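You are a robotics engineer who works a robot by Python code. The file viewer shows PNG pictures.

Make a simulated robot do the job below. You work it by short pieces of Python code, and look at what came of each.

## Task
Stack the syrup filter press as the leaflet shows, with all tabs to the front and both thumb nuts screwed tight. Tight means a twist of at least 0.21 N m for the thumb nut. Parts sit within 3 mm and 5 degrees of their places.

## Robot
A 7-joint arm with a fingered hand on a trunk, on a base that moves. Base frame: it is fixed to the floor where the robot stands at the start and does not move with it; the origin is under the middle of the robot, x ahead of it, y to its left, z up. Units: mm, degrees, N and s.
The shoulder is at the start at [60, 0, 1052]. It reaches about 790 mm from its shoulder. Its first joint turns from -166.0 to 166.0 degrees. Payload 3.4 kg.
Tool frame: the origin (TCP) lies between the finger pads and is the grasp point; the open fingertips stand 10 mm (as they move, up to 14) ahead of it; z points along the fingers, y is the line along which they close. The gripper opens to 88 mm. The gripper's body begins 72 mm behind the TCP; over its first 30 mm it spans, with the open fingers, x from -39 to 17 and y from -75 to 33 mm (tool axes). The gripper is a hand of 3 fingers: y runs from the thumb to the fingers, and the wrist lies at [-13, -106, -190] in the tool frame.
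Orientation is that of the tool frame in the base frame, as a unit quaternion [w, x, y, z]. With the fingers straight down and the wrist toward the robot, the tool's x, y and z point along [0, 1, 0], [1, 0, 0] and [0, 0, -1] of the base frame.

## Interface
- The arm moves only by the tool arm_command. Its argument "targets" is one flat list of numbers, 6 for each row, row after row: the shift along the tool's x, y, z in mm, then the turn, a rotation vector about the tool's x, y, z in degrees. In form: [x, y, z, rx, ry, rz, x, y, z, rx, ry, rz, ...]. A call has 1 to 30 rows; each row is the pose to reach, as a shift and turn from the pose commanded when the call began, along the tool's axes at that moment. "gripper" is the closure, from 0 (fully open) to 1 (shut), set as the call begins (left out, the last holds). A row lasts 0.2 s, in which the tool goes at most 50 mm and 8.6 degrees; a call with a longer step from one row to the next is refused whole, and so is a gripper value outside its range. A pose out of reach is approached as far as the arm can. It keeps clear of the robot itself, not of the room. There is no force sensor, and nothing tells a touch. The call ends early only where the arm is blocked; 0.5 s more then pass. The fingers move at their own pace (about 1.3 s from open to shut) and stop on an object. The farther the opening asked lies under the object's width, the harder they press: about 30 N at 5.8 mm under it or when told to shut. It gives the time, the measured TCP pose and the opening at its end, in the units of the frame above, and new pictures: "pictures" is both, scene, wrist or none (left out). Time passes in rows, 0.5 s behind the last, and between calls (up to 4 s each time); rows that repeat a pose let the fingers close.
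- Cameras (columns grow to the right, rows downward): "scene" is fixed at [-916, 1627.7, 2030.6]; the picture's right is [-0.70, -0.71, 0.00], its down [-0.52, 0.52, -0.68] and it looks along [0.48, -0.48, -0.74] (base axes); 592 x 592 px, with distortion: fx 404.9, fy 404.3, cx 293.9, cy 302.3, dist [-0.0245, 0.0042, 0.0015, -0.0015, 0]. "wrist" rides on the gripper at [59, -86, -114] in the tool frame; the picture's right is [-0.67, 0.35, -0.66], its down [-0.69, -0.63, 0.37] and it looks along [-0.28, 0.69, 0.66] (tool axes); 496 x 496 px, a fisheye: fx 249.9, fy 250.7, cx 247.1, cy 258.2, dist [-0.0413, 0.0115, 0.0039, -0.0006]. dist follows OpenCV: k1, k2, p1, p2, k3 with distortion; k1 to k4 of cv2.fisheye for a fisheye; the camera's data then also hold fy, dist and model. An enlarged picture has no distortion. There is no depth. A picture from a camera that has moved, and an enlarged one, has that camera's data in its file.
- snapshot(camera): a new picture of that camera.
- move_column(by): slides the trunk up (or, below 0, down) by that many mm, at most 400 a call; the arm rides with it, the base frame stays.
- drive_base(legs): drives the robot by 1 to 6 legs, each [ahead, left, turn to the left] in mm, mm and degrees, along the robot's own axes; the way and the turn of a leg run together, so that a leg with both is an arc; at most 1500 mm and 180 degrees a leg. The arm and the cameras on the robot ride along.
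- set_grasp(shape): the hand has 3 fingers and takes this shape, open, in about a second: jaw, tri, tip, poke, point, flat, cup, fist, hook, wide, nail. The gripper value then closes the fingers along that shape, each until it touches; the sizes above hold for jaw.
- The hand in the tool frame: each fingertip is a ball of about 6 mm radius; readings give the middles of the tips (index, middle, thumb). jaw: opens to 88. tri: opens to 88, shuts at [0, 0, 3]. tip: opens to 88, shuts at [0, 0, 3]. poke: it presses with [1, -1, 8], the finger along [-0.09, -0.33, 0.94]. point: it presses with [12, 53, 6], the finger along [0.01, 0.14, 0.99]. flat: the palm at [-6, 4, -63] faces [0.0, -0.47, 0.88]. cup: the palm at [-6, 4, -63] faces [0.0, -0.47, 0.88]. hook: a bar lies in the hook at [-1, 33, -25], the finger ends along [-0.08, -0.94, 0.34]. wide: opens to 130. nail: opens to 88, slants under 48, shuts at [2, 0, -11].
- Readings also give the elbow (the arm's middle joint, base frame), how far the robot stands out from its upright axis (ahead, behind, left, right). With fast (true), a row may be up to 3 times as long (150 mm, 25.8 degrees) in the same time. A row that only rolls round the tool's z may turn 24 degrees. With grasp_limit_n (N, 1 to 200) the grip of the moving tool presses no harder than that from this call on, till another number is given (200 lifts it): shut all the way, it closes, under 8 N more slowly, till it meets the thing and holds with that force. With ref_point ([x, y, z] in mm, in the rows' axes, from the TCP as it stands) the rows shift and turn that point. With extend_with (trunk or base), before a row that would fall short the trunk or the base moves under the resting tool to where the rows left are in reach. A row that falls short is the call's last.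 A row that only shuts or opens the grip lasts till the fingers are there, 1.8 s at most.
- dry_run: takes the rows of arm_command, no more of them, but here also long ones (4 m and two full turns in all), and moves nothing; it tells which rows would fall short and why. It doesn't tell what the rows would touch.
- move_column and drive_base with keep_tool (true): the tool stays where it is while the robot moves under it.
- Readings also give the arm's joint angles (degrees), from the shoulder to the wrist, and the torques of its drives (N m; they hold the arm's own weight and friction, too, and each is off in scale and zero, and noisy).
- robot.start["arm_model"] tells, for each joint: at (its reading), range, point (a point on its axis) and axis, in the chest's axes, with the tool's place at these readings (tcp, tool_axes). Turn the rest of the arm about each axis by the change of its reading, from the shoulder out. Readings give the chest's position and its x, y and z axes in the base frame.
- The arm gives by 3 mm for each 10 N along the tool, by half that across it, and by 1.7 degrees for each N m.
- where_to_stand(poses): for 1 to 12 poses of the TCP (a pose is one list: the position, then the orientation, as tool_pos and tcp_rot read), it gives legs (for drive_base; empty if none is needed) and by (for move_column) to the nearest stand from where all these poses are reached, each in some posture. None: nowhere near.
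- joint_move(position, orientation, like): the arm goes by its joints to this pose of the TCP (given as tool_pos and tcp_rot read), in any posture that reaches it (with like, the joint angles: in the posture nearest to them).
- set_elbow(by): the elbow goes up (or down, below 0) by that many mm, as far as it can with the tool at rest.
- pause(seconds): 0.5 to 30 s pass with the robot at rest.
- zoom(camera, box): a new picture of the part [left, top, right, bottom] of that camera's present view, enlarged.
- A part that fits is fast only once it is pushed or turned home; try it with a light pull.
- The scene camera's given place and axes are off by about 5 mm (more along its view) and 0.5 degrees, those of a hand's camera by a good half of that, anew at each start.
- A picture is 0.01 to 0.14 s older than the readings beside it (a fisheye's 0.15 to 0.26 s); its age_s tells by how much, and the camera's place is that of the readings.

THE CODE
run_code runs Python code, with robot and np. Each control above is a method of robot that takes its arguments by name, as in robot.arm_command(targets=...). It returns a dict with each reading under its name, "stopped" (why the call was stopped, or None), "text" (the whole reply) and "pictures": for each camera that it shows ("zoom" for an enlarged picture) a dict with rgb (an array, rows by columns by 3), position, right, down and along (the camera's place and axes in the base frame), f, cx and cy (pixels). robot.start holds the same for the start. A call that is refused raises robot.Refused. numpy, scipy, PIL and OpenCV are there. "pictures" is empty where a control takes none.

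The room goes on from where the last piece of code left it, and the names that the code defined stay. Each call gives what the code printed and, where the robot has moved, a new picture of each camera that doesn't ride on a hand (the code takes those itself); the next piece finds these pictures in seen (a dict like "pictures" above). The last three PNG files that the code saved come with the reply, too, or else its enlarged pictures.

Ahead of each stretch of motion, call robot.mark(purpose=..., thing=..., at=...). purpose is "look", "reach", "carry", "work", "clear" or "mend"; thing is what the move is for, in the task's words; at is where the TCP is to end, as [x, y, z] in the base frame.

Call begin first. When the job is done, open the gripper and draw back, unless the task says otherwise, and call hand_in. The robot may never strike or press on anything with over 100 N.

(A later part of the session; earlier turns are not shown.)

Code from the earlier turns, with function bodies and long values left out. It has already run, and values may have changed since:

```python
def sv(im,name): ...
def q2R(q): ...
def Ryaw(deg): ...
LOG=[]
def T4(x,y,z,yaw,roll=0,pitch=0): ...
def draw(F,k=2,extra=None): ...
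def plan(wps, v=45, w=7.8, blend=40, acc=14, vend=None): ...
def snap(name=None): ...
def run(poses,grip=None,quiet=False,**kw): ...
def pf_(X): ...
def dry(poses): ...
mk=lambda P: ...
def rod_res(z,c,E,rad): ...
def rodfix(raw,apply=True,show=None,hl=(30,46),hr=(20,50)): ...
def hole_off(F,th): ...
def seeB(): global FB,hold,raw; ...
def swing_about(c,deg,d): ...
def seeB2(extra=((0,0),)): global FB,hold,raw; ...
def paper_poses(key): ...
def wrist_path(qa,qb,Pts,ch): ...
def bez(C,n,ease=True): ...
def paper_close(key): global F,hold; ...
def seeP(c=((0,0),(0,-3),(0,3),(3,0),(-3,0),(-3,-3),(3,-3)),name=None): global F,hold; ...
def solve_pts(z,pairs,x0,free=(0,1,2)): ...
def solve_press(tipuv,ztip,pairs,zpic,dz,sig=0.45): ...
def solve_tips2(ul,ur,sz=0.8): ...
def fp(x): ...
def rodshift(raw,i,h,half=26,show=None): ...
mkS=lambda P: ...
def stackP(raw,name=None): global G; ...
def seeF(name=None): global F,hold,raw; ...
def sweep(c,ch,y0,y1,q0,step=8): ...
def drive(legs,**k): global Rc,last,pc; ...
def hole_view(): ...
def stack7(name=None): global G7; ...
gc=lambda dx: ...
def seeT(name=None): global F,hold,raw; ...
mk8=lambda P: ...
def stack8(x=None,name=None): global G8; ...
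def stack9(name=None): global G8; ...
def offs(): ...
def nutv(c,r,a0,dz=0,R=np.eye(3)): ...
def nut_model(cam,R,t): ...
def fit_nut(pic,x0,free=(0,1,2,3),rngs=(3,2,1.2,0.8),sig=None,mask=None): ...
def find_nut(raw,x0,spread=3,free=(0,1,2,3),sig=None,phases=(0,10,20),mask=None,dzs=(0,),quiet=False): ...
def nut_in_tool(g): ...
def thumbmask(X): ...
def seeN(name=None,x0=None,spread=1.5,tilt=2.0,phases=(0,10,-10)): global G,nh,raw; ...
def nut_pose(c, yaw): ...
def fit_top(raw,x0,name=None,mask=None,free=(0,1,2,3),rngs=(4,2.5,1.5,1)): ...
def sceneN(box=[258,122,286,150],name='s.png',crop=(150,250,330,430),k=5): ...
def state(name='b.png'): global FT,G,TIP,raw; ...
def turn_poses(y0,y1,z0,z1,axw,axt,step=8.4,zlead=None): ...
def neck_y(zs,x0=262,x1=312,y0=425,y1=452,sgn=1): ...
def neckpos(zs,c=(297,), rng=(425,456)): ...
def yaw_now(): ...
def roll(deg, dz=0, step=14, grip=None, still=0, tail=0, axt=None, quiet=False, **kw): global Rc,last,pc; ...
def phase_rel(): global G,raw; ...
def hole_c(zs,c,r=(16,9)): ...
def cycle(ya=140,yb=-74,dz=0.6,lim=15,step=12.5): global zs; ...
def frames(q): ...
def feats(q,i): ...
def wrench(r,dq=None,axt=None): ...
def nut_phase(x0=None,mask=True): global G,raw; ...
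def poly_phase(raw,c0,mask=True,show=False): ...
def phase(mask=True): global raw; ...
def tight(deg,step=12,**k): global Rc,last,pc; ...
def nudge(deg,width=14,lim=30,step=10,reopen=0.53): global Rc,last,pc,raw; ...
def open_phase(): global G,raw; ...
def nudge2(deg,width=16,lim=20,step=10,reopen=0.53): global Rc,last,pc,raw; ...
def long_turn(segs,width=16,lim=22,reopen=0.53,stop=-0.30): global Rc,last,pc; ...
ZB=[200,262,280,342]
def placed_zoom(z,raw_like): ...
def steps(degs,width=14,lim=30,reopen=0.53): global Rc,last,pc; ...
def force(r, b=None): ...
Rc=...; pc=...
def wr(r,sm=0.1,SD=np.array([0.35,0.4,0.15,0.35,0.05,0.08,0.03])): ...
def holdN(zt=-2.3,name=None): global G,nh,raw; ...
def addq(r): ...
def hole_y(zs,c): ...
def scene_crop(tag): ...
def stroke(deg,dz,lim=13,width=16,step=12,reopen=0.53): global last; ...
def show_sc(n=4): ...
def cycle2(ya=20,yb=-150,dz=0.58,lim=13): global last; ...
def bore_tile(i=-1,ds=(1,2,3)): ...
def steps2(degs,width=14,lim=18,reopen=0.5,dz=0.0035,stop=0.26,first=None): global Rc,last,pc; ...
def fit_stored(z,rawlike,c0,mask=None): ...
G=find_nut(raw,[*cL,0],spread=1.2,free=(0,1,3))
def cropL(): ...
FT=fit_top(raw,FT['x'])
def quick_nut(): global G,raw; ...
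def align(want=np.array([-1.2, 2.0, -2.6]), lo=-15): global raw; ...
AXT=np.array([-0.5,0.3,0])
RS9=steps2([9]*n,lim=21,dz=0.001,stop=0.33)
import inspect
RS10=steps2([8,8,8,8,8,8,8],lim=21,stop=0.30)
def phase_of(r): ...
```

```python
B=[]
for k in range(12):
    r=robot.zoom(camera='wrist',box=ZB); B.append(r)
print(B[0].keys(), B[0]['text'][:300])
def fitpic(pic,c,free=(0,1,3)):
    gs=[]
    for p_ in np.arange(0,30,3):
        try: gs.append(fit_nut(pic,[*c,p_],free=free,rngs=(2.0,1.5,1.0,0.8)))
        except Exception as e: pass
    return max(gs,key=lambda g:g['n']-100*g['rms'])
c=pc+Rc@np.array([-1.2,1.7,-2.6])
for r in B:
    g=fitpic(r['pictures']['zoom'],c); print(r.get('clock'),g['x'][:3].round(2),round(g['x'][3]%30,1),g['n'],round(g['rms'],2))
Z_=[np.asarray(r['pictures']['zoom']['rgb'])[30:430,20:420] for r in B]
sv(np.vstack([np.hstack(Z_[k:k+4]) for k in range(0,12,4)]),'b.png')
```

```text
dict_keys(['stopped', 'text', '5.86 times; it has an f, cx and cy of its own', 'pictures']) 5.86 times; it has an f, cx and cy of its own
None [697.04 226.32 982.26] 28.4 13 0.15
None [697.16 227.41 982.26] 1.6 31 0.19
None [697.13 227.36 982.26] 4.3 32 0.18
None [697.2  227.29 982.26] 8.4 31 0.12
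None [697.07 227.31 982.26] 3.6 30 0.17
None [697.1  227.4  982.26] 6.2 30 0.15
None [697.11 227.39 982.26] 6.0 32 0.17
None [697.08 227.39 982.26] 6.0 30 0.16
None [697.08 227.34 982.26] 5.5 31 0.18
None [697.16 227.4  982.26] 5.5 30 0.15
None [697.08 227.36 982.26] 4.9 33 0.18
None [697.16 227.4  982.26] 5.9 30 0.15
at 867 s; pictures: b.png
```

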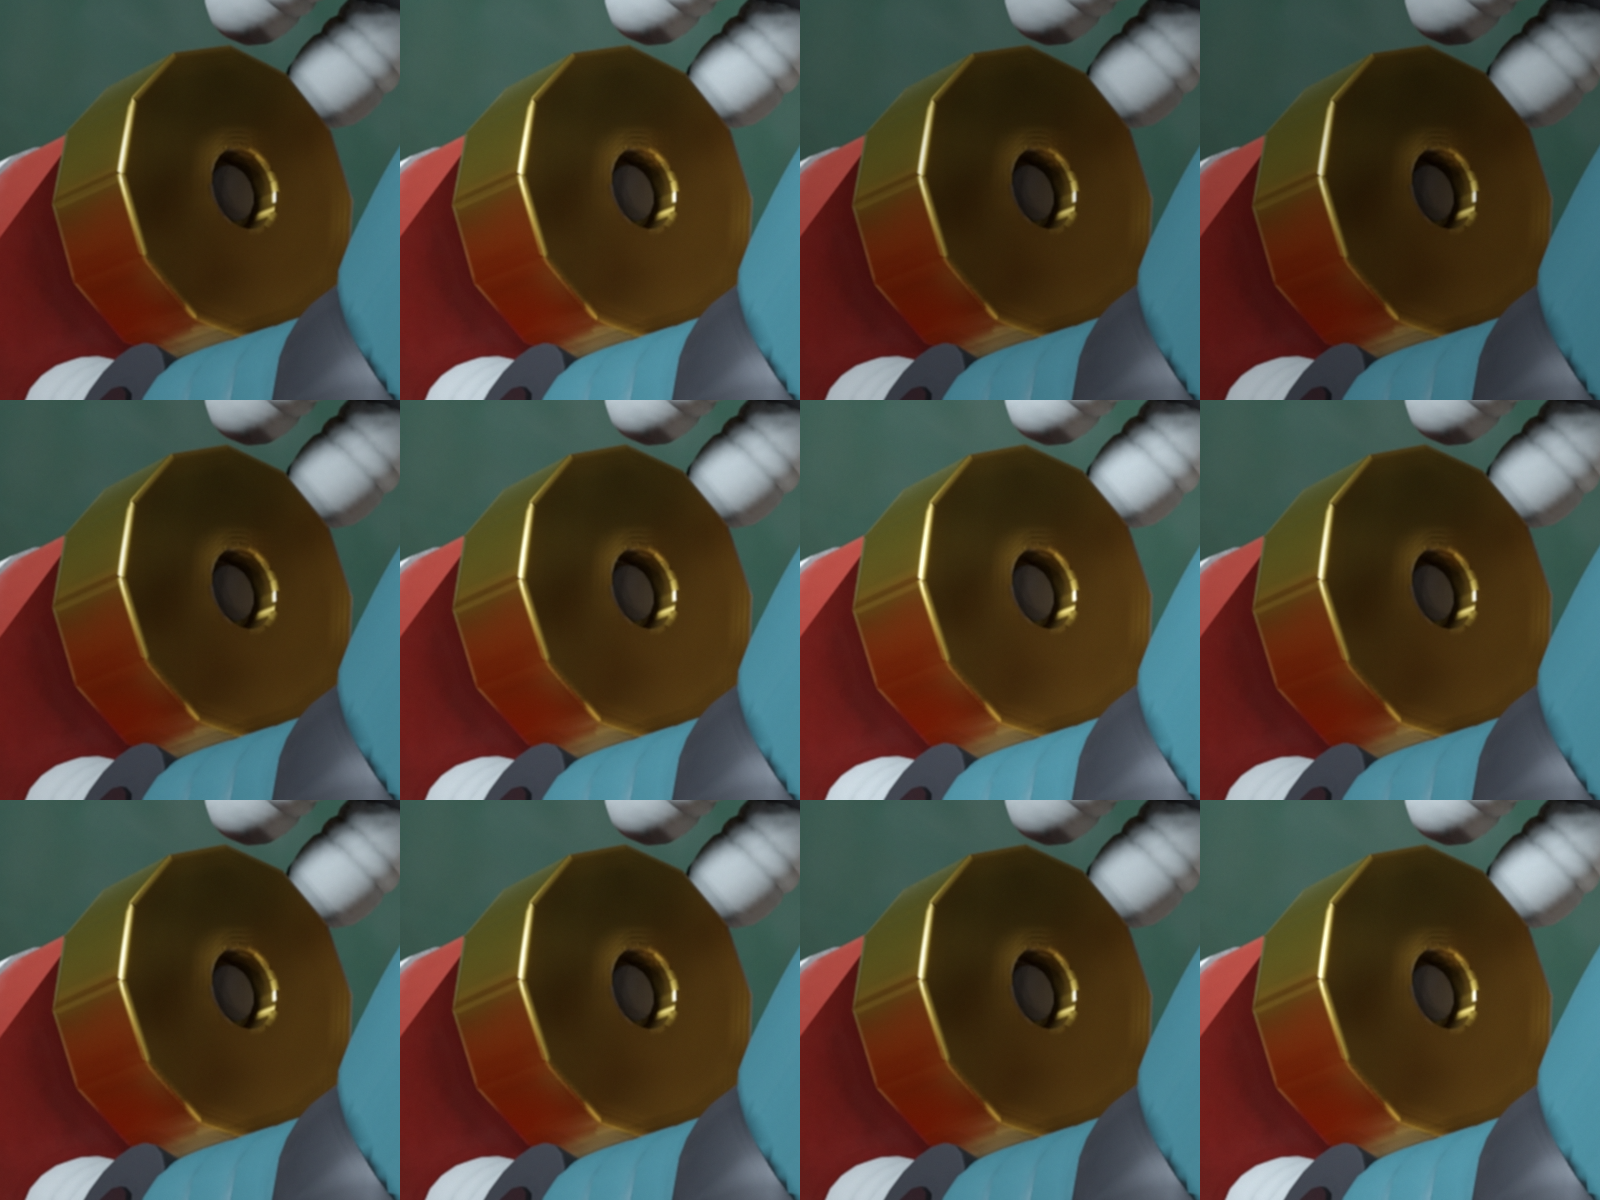

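```python
W=[]
import time
for k in range(6):
    a=robot.zoom(camera='wrist',box=ZB)['pictures']['zoom']
    b=robot.zoom(camera='wrist',box=[30,408,118,496])['pictures']['zoom']
    W.append((a,b))
    if k<5: time.sleep(3.0)
top=np.hstack([np.asarray(a['rgb'])[30:380,50:400] for a,b in W[:3]]); top2=np.hstack([np.asarray(a['rgb'])[30:380,50:400] for a,b in W[3:]])
sv(np.vstack([top,top2]),'a.png')
bot=np.hstack([np.asarray(b['rgb']) for a,b in W[:3]]); bot2=np.hstack([np.asarray(b['rgb']) for a,b in W[3:]])
sv(np.vstack([bot,bot2]),'b.png')
for a,b in W:
    g=fitpic(a,c); print(g['x'][:3].round(2),round(g['x'][3]%30,1),g['n'],round(g['rms'],2))
```

```text
[697.23 227.3  982.26] 7.7 37 0.16
[697.21 227.22 982.26] 12.4 23 0.14
[697.29 227.36 982.26] 6.2 33 0.2
[697.27 227.36 982.26] 16.9 37 0.17
[697.29 227.36 982.26] 16.7 38 0.14
[697.28 227.35 982.26] 7.6 28 0.18
at 881 s; pictures: a.png, b.png
```

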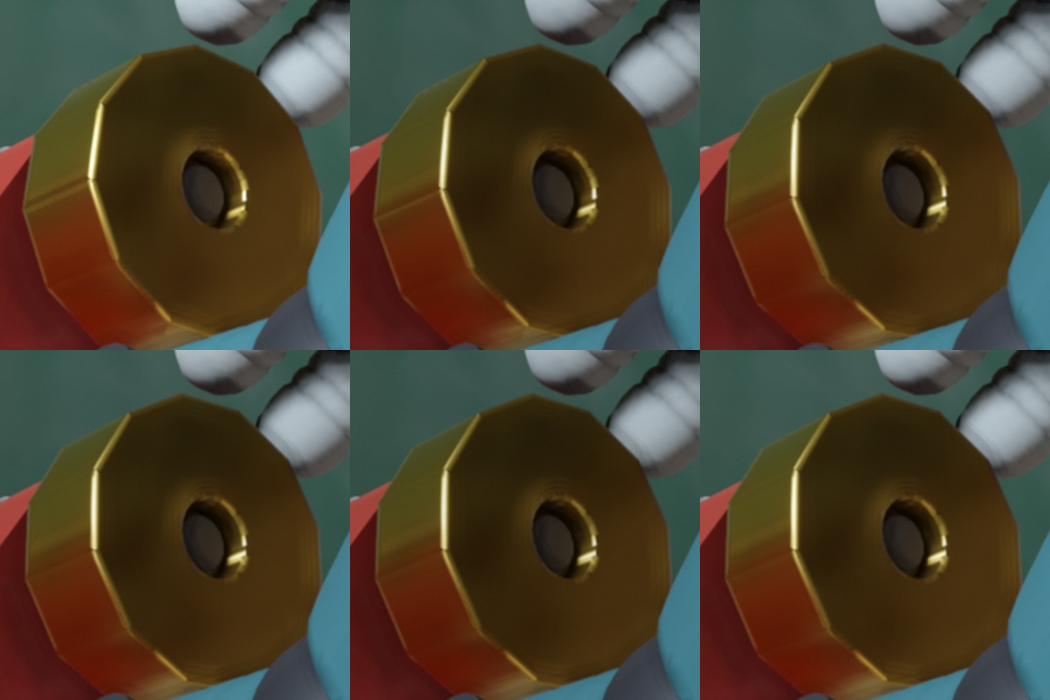

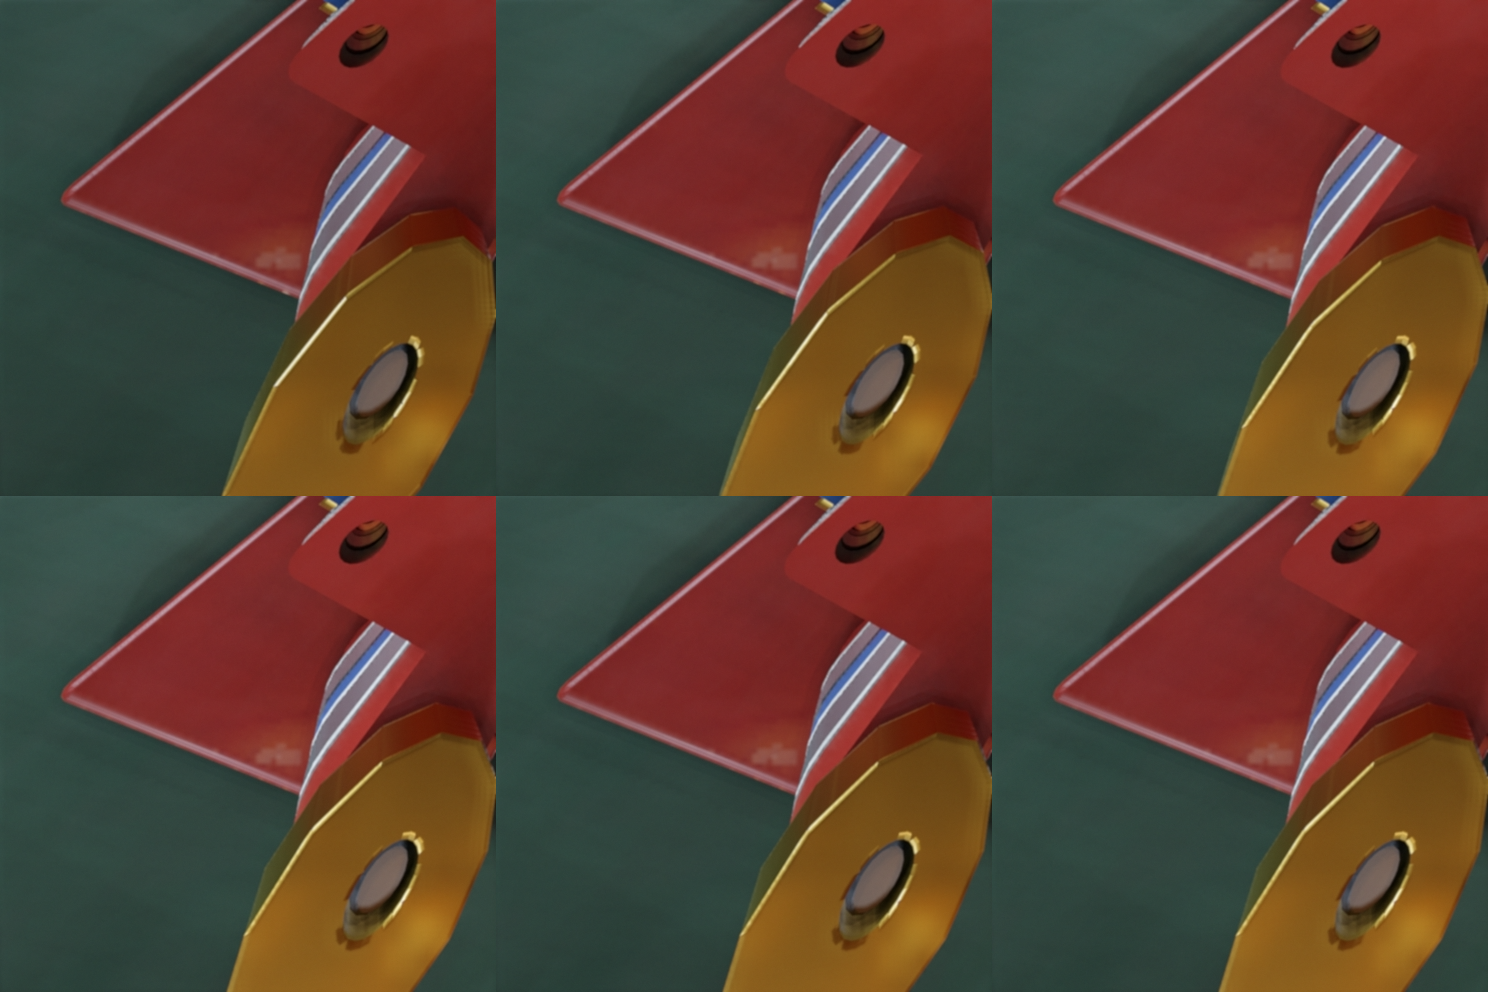

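```python
robot.mark(purpose='work',thing='left thumb nut',at=[float(v) for v in pc])
G_o=np.array([-1.2,1.7,-2.6])
y=yaw_now(); a=pc+Rc@AXT
run(turn_poses(y,136.8,pc[2],pc[2],a,AXT),quiet=True)
print(yaw_now())
RS11=steps2([11,11,11,7,7,6,6,6,6],lim=22,stop=0.47)
for r in RS11: print(r['clock'],'yaw %.0f'%np.degrees(np.arctan2(r['cmd'][1][1,1],r['cmd'][1][0,1])),phase_of(r))
```

```text
136.8
twist reached
t 884.5 yaw 126 w 22.4 [[4.9, 18.4, 2.9], [-9.3, 16.8, 2.3], [-2.3, -19.1, 2.1]] F [ 0.6  1.  -1.4] Mz 0.06 (1.4)
t 885.3 yaw 115 w 21.3 [[4.9, 18.4, 2.9], [-9.3, 16.8, 2.3], [-0.7, -18.4, 2.3]] F [ 2.3  0.7 -2. ] Mz 0.04 (2.7)
t 886.0 yaw 104 w 21.3 [[4.9, 18.4, 2.9], [-9.3, 16.8, 2.3], [-0.7, -18.4, 2.3]] F [ 3.   0.8 -1.9] Mz 0.03 (2.6)
t 887.2 yaw 97 w 21.1 [[4.9, 16.6, 3.4], [-9.3, 16.8, 2.3], [1.0, -19.5, 2.2]] F [ 0.1  0.4 -1.8] Mz 0.13 (2.5)
t 888.2 yaw 90 w 21.0 [[5.7, 15.9, 3.0], [-9.3, 16.8, 2.3], [-1.2, -19.0, 2.2]] F [-2.3  1.8 -1.6] Mz 0.18 (4.8)
t 888.8 yaw 84 w 21.0 [[5.7, 15.9, 3.0], [-8.7, 18.5, 3.4], [-1.9, -17.9, 1.4]] F [-5.2  1.6 -1.1] Mz 0.28 (4.2)
t 889.6 yaw 78 w 21.3 [[6.2, 15.0, 2.9], [-8.7, 18.5, 3.4], [-1.9, -17.9, 1.4]] F [-7.   2.  -0.6] Mz 0.42 (4.7)
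t 890.2 yaw 72 w 21.1 [[6.2, 15.0, 2.9], [-9.7, 18.2, 2.5], [-2.5, -17.6, 1.9]] F [-9.5  4.  -0.3] Mz 0.48 (5.8)
t 891.7 yaw 72 w 44.1 [[4.5, 28.1, 3.1], [-8.6, 27.4, 3.0], [0.0, -28.4, 2.5]] F [ 0.2 -0.3 -0.5] Mz 0.03 (2.5)
884.5 yaw 126 (np.float64(6.1), 26, 0.155)
885.3 yaw 115 (np.float64(12.6), 25, 0.169)
886.0 yaw 104 (np.float64(12.7), 32, 0.167)
887.2 yaw 97 (np.float64(15.1), 27, 0.127)
888.2 yaw 90 (np.float64(10.3), 27, 0.146)
888.8 yaw 84 (np.float64(10.7), 25, 0.142)
889.6 yaw 78 (np.float64(22.2), 8, 0.072)
890.2 yaw 72 (np.float64(11.2), 6, 0.076)
891.7 yaw 72 (np.float64(19.3), 27, 0.143)
at 892 s; pictures: scene, b.png
```

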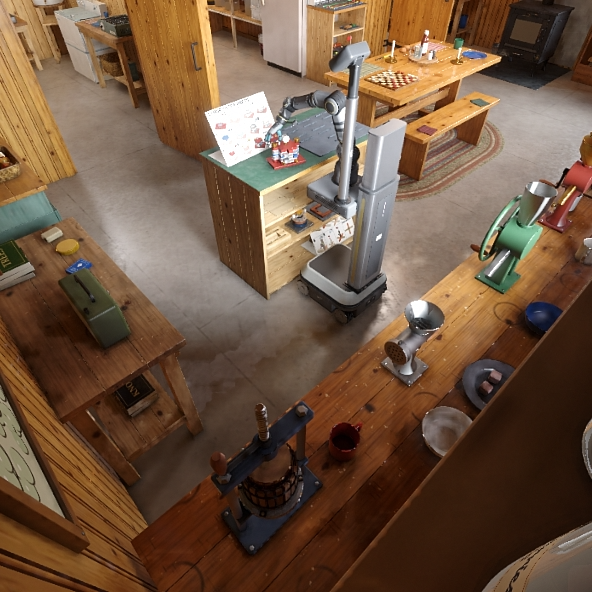

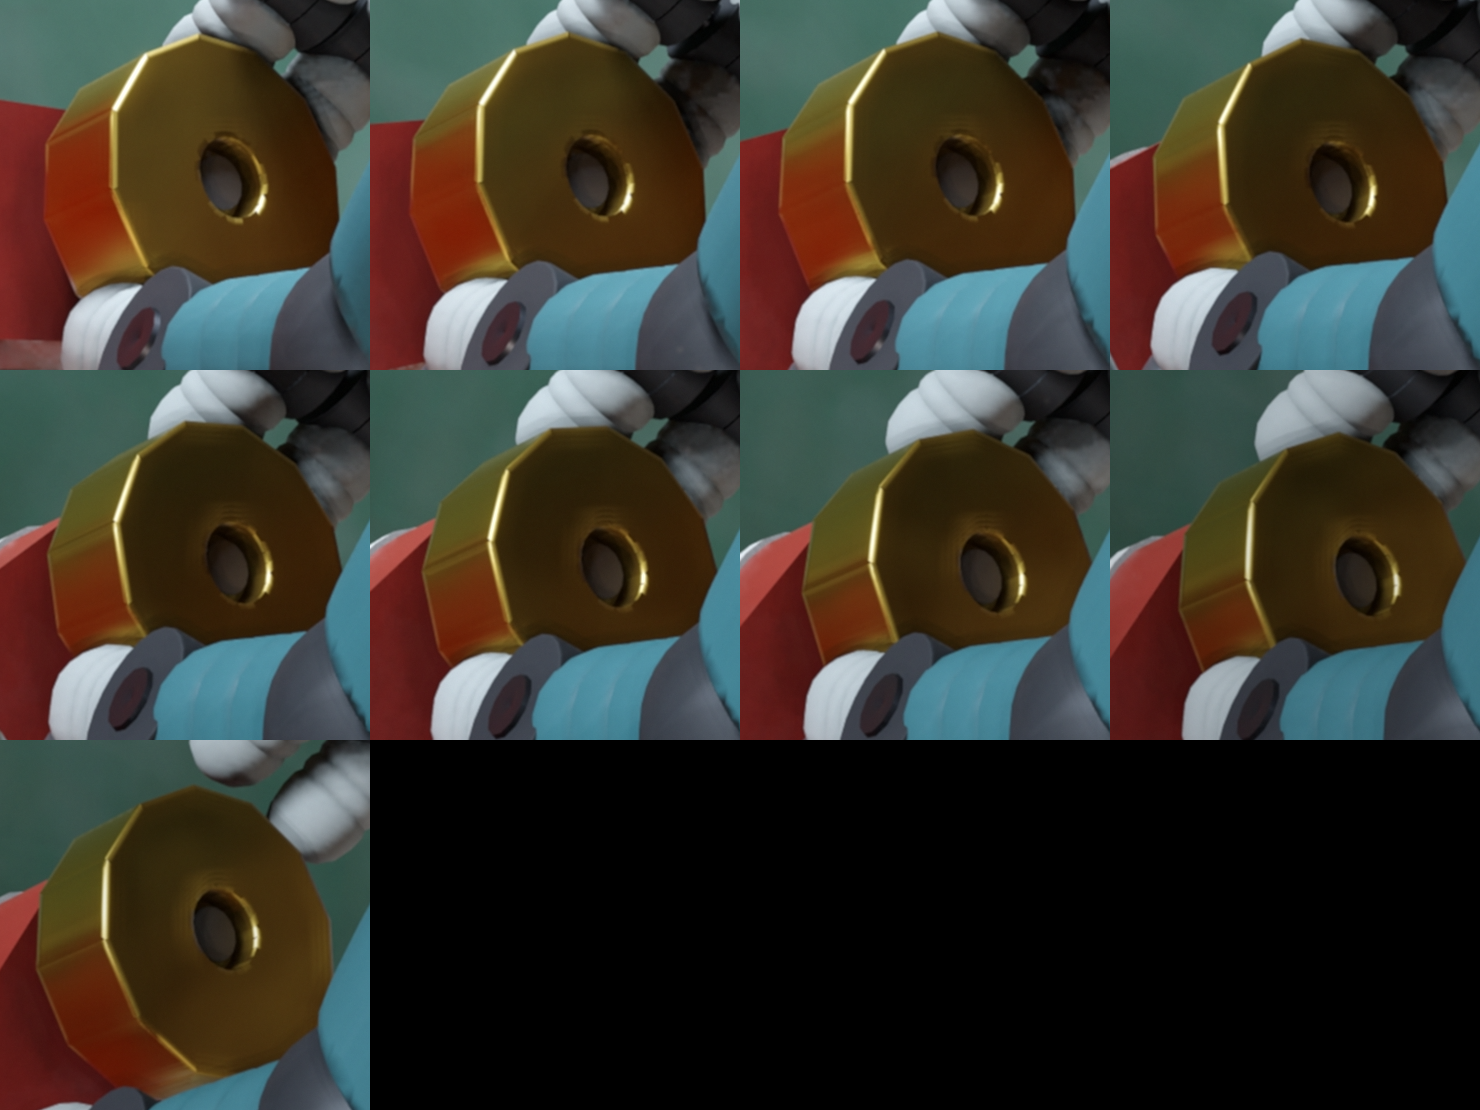

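```python
W2=[]
for k in range(4):
    r=robot.zoom(camera='wrist',box=ZB); a=r['pictures']['zoom']
    b=robot.zoom(camera='wrist',box=[20,408,108,496])['pictures']['zoom']
    W2.append((a,b))
    if k<3: time.sleep(2.0)
ims=[RS11[-1]['z']]+[a for a,b in W2]
sv(np.hstack([np.asarray(a['rgb'])[30:400,40:410] for a in ims[:2]+ims[3:]]),'a.png')
sv(np.hstack([np.asarray(b['rgb']) for a,b in W2]),'b.png')
```

```text
at 892 s; pictures: a.png, b.png
```

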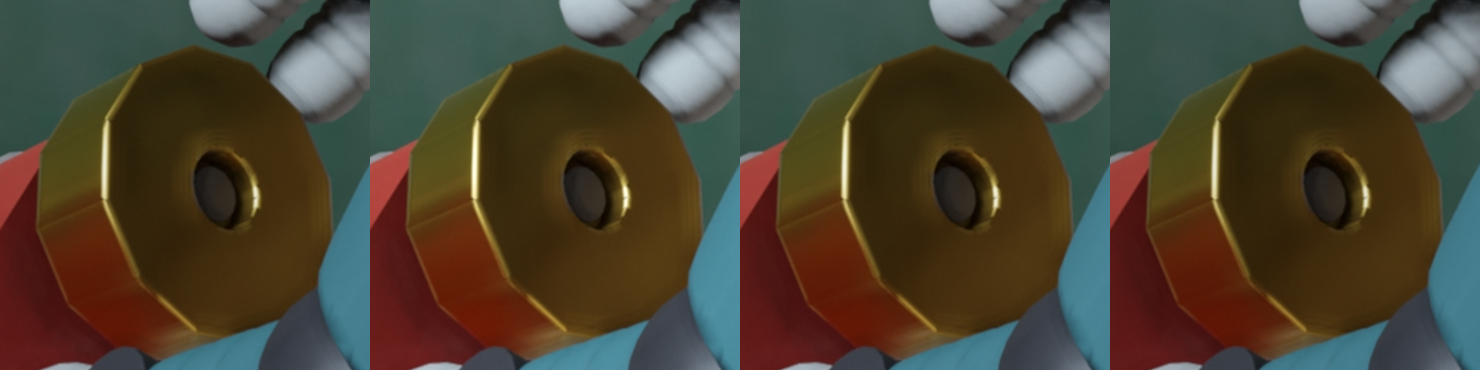

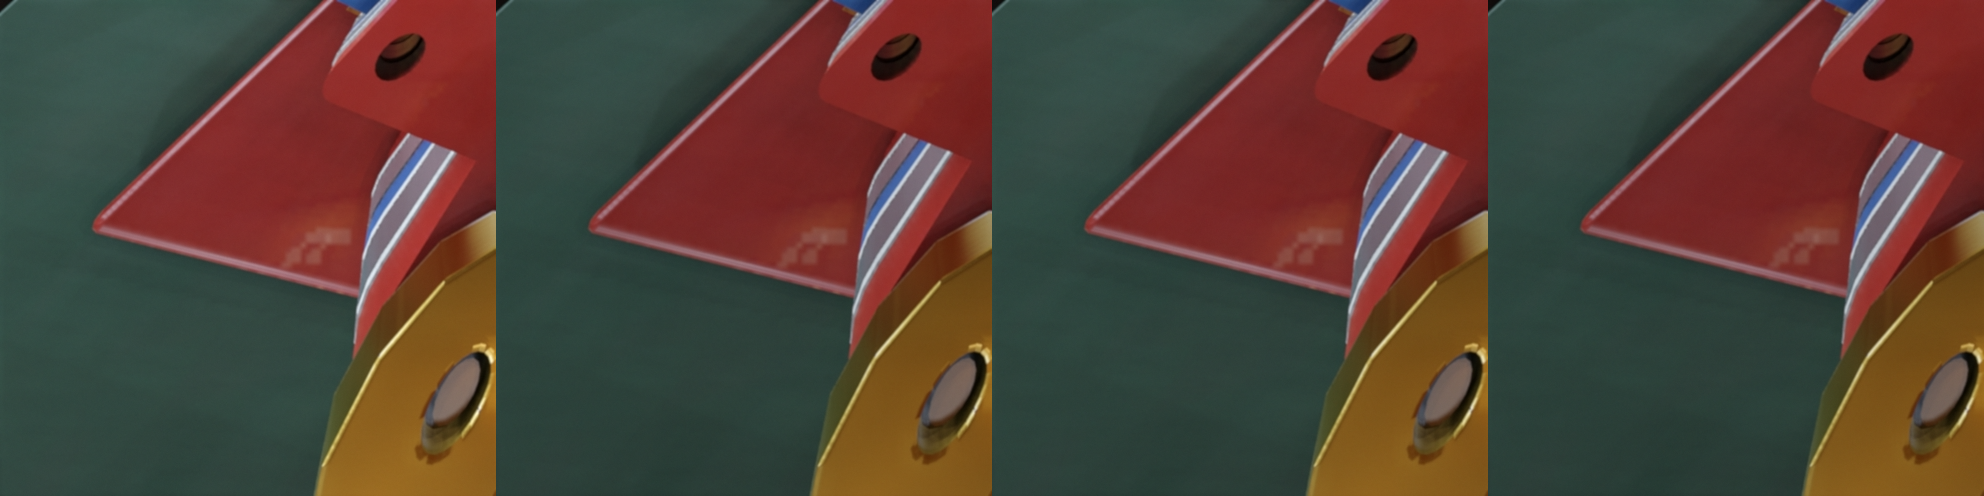

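```python
import types
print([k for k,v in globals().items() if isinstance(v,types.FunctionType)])
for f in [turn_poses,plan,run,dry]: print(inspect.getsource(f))
raw=snap(); FT=fit_top(raw,FT['x']); print(FT['x'],FT.get('n'),FT.get('rms'))
R,t=T4(*FT['x']); print(t+R@[0,68,18.8],t+R@[0,-68,18.8])
```

```text
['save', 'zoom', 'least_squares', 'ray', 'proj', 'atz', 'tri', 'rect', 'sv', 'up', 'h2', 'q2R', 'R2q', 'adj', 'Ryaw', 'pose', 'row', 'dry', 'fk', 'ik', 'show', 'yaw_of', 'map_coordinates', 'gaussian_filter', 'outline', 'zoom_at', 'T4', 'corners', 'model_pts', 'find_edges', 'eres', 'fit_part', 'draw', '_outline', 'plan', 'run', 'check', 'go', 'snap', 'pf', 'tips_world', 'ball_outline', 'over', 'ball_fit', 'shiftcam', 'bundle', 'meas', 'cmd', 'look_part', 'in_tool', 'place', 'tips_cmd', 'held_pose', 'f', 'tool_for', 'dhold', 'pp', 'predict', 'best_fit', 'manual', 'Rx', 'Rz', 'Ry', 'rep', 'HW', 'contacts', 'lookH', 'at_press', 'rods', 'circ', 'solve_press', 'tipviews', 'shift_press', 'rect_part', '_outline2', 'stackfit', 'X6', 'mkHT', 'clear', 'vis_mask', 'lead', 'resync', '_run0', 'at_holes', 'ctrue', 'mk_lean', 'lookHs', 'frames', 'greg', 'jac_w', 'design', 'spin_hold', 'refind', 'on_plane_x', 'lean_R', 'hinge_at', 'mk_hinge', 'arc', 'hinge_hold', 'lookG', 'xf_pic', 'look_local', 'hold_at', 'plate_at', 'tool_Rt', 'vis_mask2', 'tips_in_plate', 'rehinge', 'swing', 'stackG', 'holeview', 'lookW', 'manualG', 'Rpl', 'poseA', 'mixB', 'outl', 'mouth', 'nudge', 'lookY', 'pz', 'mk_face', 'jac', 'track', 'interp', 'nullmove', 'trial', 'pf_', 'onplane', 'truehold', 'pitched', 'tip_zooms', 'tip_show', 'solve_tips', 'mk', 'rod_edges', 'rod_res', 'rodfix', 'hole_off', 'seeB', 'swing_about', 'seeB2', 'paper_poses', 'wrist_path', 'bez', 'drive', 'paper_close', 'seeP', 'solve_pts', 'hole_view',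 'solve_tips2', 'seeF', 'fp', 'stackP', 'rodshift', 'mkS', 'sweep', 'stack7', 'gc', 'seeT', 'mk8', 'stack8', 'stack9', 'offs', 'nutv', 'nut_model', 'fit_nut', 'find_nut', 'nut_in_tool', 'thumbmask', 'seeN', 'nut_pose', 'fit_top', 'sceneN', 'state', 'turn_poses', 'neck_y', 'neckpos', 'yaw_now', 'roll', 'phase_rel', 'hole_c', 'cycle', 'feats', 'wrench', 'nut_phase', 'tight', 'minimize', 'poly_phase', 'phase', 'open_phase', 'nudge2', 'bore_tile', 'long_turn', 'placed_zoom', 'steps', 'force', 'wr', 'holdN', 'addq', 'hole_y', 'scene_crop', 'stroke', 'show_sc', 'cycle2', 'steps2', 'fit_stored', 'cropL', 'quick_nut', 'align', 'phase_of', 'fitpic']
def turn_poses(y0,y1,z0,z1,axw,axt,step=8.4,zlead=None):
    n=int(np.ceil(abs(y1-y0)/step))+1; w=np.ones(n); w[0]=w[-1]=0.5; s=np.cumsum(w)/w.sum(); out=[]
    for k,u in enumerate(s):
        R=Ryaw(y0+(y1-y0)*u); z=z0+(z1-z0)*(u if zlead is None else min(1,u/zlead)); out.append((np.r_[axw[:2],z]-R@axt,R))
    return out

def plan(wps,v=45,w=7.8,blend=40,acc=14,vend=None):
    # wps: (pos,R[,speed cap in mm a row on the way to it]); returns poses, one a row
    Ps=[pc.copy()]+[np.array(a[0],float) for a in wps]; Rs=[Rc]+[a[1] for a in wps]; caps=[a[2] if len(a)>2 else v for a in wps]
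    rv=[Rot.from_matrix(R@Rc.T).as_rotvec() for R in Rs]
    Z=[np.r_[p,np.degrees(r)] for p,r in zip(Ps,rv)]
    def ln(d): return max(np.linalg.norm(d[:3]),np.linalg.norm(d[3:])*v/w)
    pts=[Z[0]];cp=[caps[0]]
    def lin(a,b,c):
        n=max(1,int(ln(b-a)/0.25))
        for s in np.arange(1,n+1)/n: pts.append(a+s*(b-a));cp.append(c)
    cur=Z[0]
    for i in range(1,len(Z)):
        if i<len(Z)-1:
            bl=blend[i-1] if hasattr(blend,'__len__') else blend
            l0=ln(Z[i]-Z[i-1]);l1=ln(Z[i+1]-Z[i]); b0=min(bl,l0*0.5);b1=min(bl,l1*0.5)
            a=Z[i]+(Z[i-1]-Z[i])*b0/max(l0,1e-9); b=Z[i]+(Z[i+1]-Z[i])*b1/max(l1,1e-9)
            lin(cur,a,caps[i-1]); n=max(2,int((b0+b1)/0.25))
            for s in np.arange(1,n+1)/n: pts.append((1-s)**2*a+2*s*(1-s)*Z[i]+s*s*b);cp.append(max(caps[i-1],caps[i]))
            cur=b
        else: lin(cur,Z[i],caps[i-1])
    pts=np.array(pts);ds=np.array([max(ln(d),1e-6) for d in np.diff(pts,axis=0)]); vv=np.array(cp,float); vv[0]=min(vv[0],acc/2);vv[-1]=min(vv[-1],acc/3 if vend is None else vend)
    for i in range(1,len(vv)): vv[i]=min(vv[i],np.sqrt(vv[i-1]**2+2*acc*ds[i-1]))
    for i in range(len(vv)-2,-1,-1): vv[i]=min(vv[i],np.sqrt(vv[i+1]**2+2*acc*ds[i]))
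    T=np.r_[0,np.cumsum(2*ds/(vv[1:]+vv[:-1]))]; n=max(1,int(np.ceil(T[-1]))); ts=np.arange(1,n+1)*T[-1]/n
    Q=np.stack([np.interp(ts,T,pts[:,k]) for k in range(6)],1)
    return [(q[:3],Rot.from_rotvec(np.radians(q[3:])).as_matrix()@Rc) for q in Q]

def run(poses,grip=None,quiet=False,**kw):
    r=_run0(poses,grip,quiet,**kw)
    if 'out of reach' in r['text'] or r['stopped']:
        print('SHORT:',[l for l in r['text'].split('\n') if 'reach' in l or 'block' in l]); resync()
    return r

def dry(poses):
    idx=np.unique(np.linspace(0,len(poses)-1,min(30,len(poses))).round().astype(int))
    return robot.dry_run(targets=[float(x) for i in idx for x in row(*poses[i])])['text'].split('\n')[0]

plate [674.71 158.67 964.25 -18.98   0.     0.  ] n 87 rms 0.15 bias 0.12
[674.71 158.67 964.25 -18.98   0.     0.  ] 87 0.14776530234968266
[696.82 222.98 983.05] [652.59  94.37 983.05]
at 892 s; pictures: 2125_zoom.png, 2126_zoom.png, 2127_zoom.png
```

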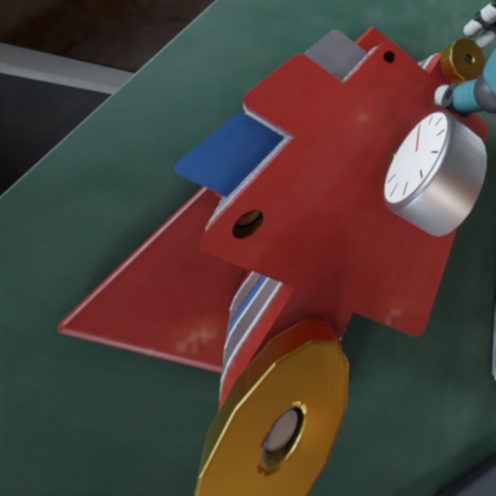

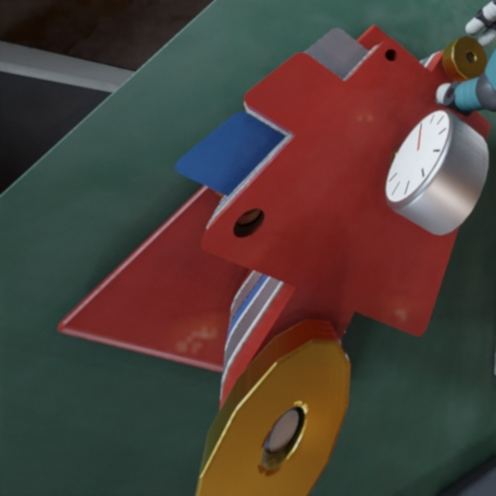

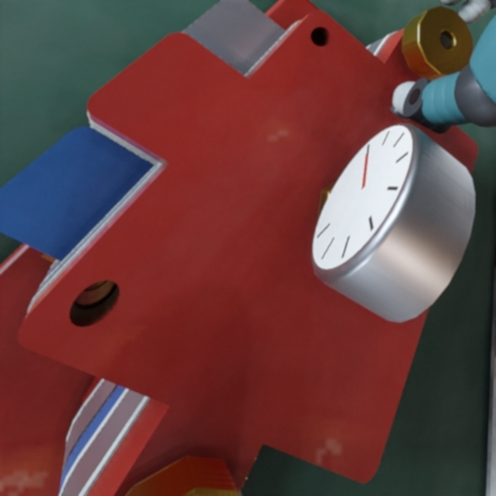

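```python
cR=t+R@[0,-68,18.8]
Rg=Ryaw(5); pg=cR-Rg@np.array([-1.5,2.0,-2.5])
wl=[(np.r_[pc[:2],1046],Rc),(np.r_[pg[:2],1046],Rg),(pg+[0,0,22],Rg,14)]
P=plan(wl,v=40,acc=12,blend=[16,14]); print(len(P),dry(P),pg)
robot.mark(purpose='reach',thing='right thumb nut',at=[float(v) for v in pg])
r=run(P)
raw=snap(); G=find_nut(raw,[*cR,0],spread=2.0,phases=(0,7.5,15,22.5),free=(0,1,3),quiet=True); print(G['x'],G['n'],nut_in_tool(G)[0])
FT=fit_top(raw,FT['x']); R,t=T4(*FT['x']); print(t+R@[0,-68,18.8])
sv(draw(G,1),'c.png'); sv(np.asarray(raw['rgb']),'a.png')
```

```text
15 every row is in reach [650.47  95.69 980.55]
t 895.1 pos [651.9, 96.8, 1004.5] yaw 4.94 z-axis [0.0028, 0.0001, -1.0] grip 44.1 stop None
   tips [[4.5, 28.1, 3.1], [-8.6, 27.4, 3.0], [0.0, -28.4, 2.5]] q [-30.6, -24.9, -19.4, 132.6, -19.4, 35.1, 17.2] tq [0.12, -1.91, 1.12, -5.93, -0.16, -0.58, 0.03]
   meas-cmd [1.43 1.11 1.95] [ 0.01 -0.16 -0.06] rows 15
[649.5   93.04 983.05 -13.16   0.     0.  ] 36 [-2.56 -1.2  19.5 ]
plate [674.41 156.51 960.65 -19.12   0.     0.  ] n 98 rms 0.12 bias 0.12
[652.14  92.26 979.45]
at 895 s; pictures: scene, c.png, a.png
```

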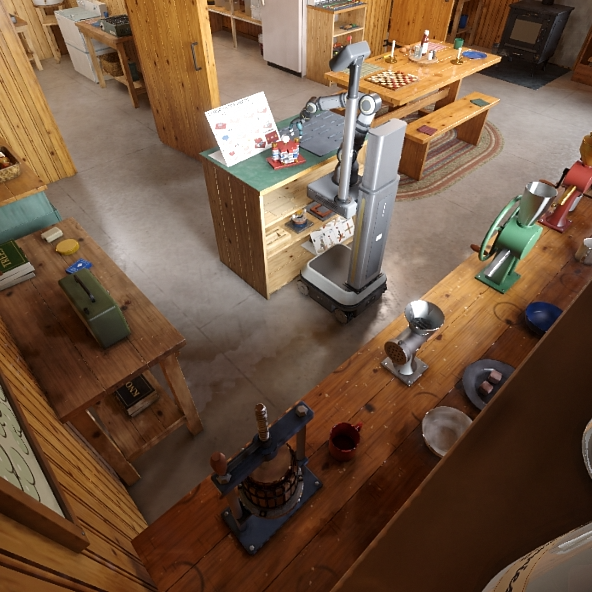

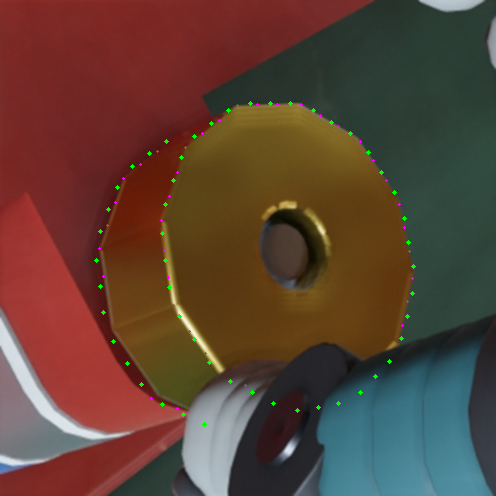

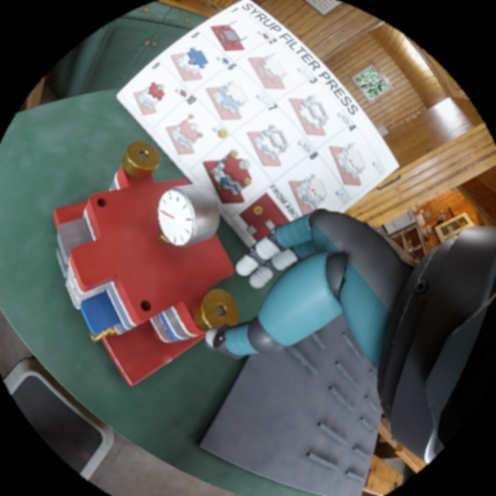

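```python
G=find_nut(raw,[651,92.5,981,0],spread=1.5,phases=(0,7.5,15,22.5),free=(0,1,2,3),quiet=True); print(G['x'],G['n'],G['rms'],nut_in_tool(G)[0])
sv(draw(G,1),'c.png')
```

```text
[651.66  92.05 980.25 -10.57   0.     0.  ] 39 0.12433548875363735 [-3.73  0.86 22.3 ]
at 895 s; pictures: c.png
```

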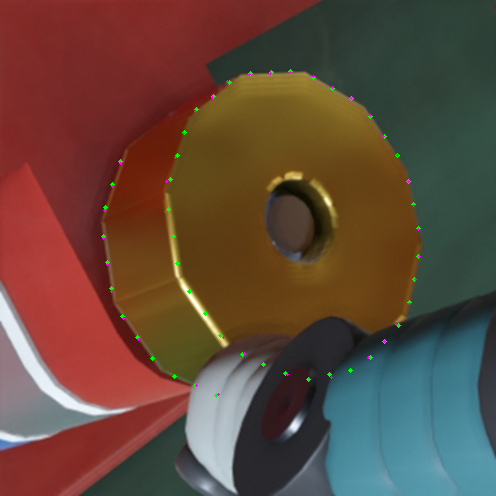

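```python
cR=np.array(G['x'][:3]); Rg=Ryaw(-8); pg=cR-Rg@np.array([-1.3,2.0,0]); pg[2]=979.5
r=run(plan([(pg+[0,0,12],Rg,12),(pg,Rg,10)],v=12,acc=6,blend=[5]))
raw=snap(); G=find_nut(raw,[*(pc+Rc@[-1.3,2.0,-2.0]),0],spread=1.2,phases=(0,10,20),free=(0,1,2,3),quiet=True); o=nut_in_tool(G)[0]
print(G['x'],G['n'],o,'rel',(G['x'][3]-yaw_now())%30)
sv(draw(G,1),'c.png'); sv(np.asarray(raw['rgb']),'a.png')
```

```text
t 896.4 pos [650.6, 95.3, 981.3] yaw -8.11 z-axis [0.0, 0.0, -1.0] grip 44.1 stop None
   tips [[4.5, 28.1, 3.1], [-8.6, 27.4, 3.0], [0.0, -28.4, 2.5]] q [-20.7, -21.9, -7.5, 135.8, -27.8, 33.6, 39.5] tq [-0.56, -2.42, 0.63, -6.39, -0.15, -0.36, 0.01]
   meas-cmd [0.74 1.68 1.8 ] [ 0.    0.   -0.11] rows 4
[652.73  92.3  981.86 -10.77   0.     0.  ] 46 [-0.91  3.03 -2.36] rel 27.234446679094546
at 896 s; pictures: scene, c.png, a.png
```

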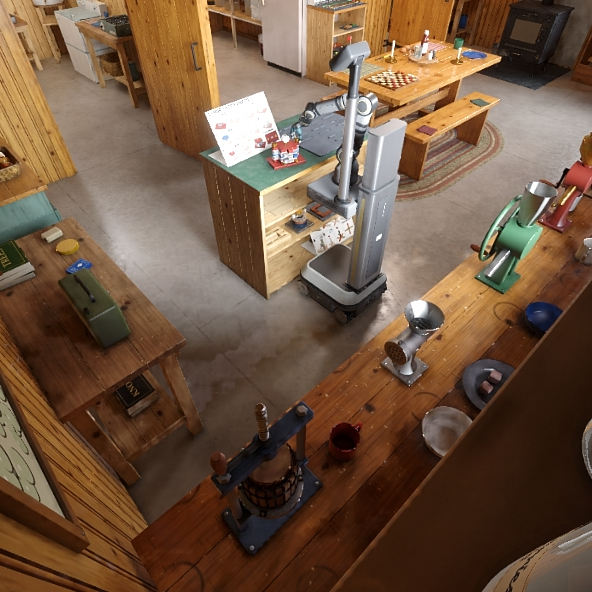

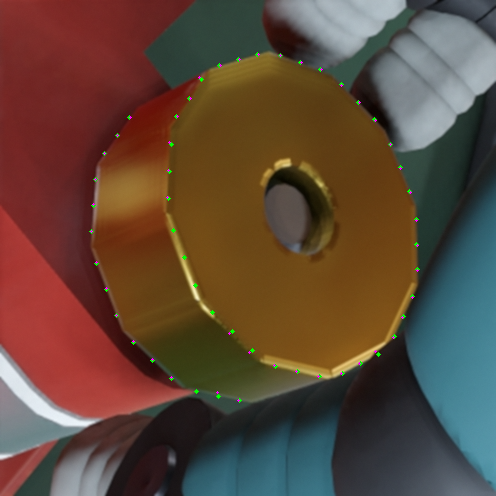

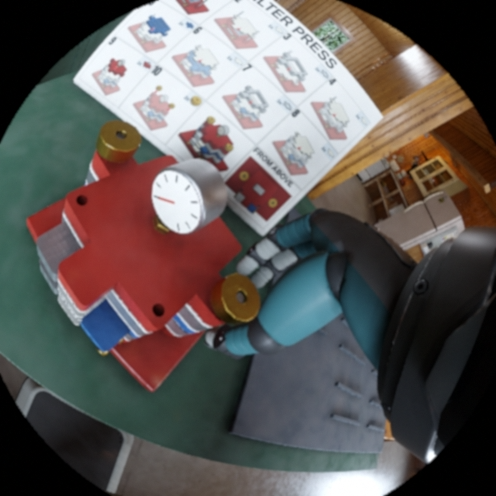

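```python
L0=robot.zoom(camera='wrist',box=[78,103,162,187])['pictures']['zoom']
AXT=np.array([-0.4,0.8,0])
robot.mark(purpose='work',thing='right thumb nut',at=[float(v) for v in pc])
RS12=steps2([11]*12+[8],lim=22,stop=0.42)
L1=robot.zoom(camera='wrist',box=[78,103,162,187])['pictures']['zoom']
sv(np.asarray(L0['rgb']),'a.png')
```

```text
twist reached
t 898.0 yaw -19 w 23.3 [[5.9, 17.9, 2.8], [-8.6, 19.2, 3.1], [-2.6, -16.6, 1.8]] F [-4.5 -2.  -1.8] Mz 0.20 (3.1)
t 898.8 yaw -30 w 22.9 [[5.9, 17.9, 2.8], [-8.6, 19.2, 3.1], [-1.3, -17.1, 1.5]] F [-4.5 -1.5 -1.6] Mz 0.20 (3.8)
t 899.5 yaw -41 w 22.9 [[6.1, 17.7, 3.4], [-8.6, 19.2, 3.1], [0.5, -16.5, 1.7]] F [-4.  -2.2 -0.6] Mz 0.17 (3.3)
t 900.4 yaw -52 w 22.8 [[6.1, 17.7, 3.4], [-8.6, 19.2, 3.1], [0.5, -16.5, 1.7]] F [-4.7 -1.8 -1.3] Mz 0.21 (3.5)
t 901.2 yaw -63 w 22.4 [[6.2, 17.7, 2.6], [-8.6, 19.2, 3.1], [-1.1, -16.8, 1.9]] F [-6.  -0.  -1.2] Mz 0.23 (4.0)
t 902.1 yaw -74 w 22.4 [[7.5, 16.9, 3.8], [-8.6, 19.2, 3.1], [-0.4, -17.2, 1.9]] F [-6.3  0.6 -1.4] Mz 0.26 (4.1)
t 903.3 yaw -85 w 22.2 [[7.5, 16.9, 3.8], [-8.6, 19.2, 3.1], [-0.9, -17.5, 1.9]] F [-3.8  1.   0.1] Mz 0.19 (2.3)
t 904.4 yaw -96 w 22.2 [[4.6, 18.1, 3.1], [-8.6, 19.2, 3.1], [-0.4, -17.6, 2.7]] F [-6.2  2.4  0. ] Mz 0.26 (2.6)
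t 905.5 yaw -107 w 21.8 [[4.6, 18.1, 3.1], [-9.2, 16.4, 2.3], [-0.4, -17.6, 2.7]] F [-0.7 -0.9  0. ] Mz 0.16 (2.9)
t 906.4 yaw -118 w 21.6 [[4.6, 18.1, 3.1], [-9.2, 16.4, 2.3], [-2.8, -17.0, 2.2]] F [-0.5 -0.8  0.6] Mz 0.29 (1.8)
t 907.3 yaw -129 w 21.9 [[4.6, 18.1, 3.1], [-9.2, 16.4, 2.3], [-2.8, -17.1, 1.8]] F [-1.1 -0.7  0.9] Mz 0.33 (2.8)
t 908.5 yaw -140 w 21.5 [[4.6, 18.1, 3.1], [-9.1, 15.9, 3.4], [-2.0, -16.7, 1.7]] F [ 1.1 -1.2  0.7] Mz 0.34 (1.1)
t 909.5 yaw -148 w 21.4 [[4.6, 18.1, 3.1], [-9.1, 15.9, 3.4], [-2.3, -17.2, 2.1]] F [ 2.1  0.3 -0.9] Mz 0.53 (3.6)
t 911.1 yaw -148 w 44.3 [[4.7, 27.7, 2.8], [-9.7, 27.8, 3.5], [-0.4, -28.9, 2.7]] F [-0.   0.3  0.5] Mz -0.01 (0.8)
at 913 s; pictures: scene, b.png, a.png
```

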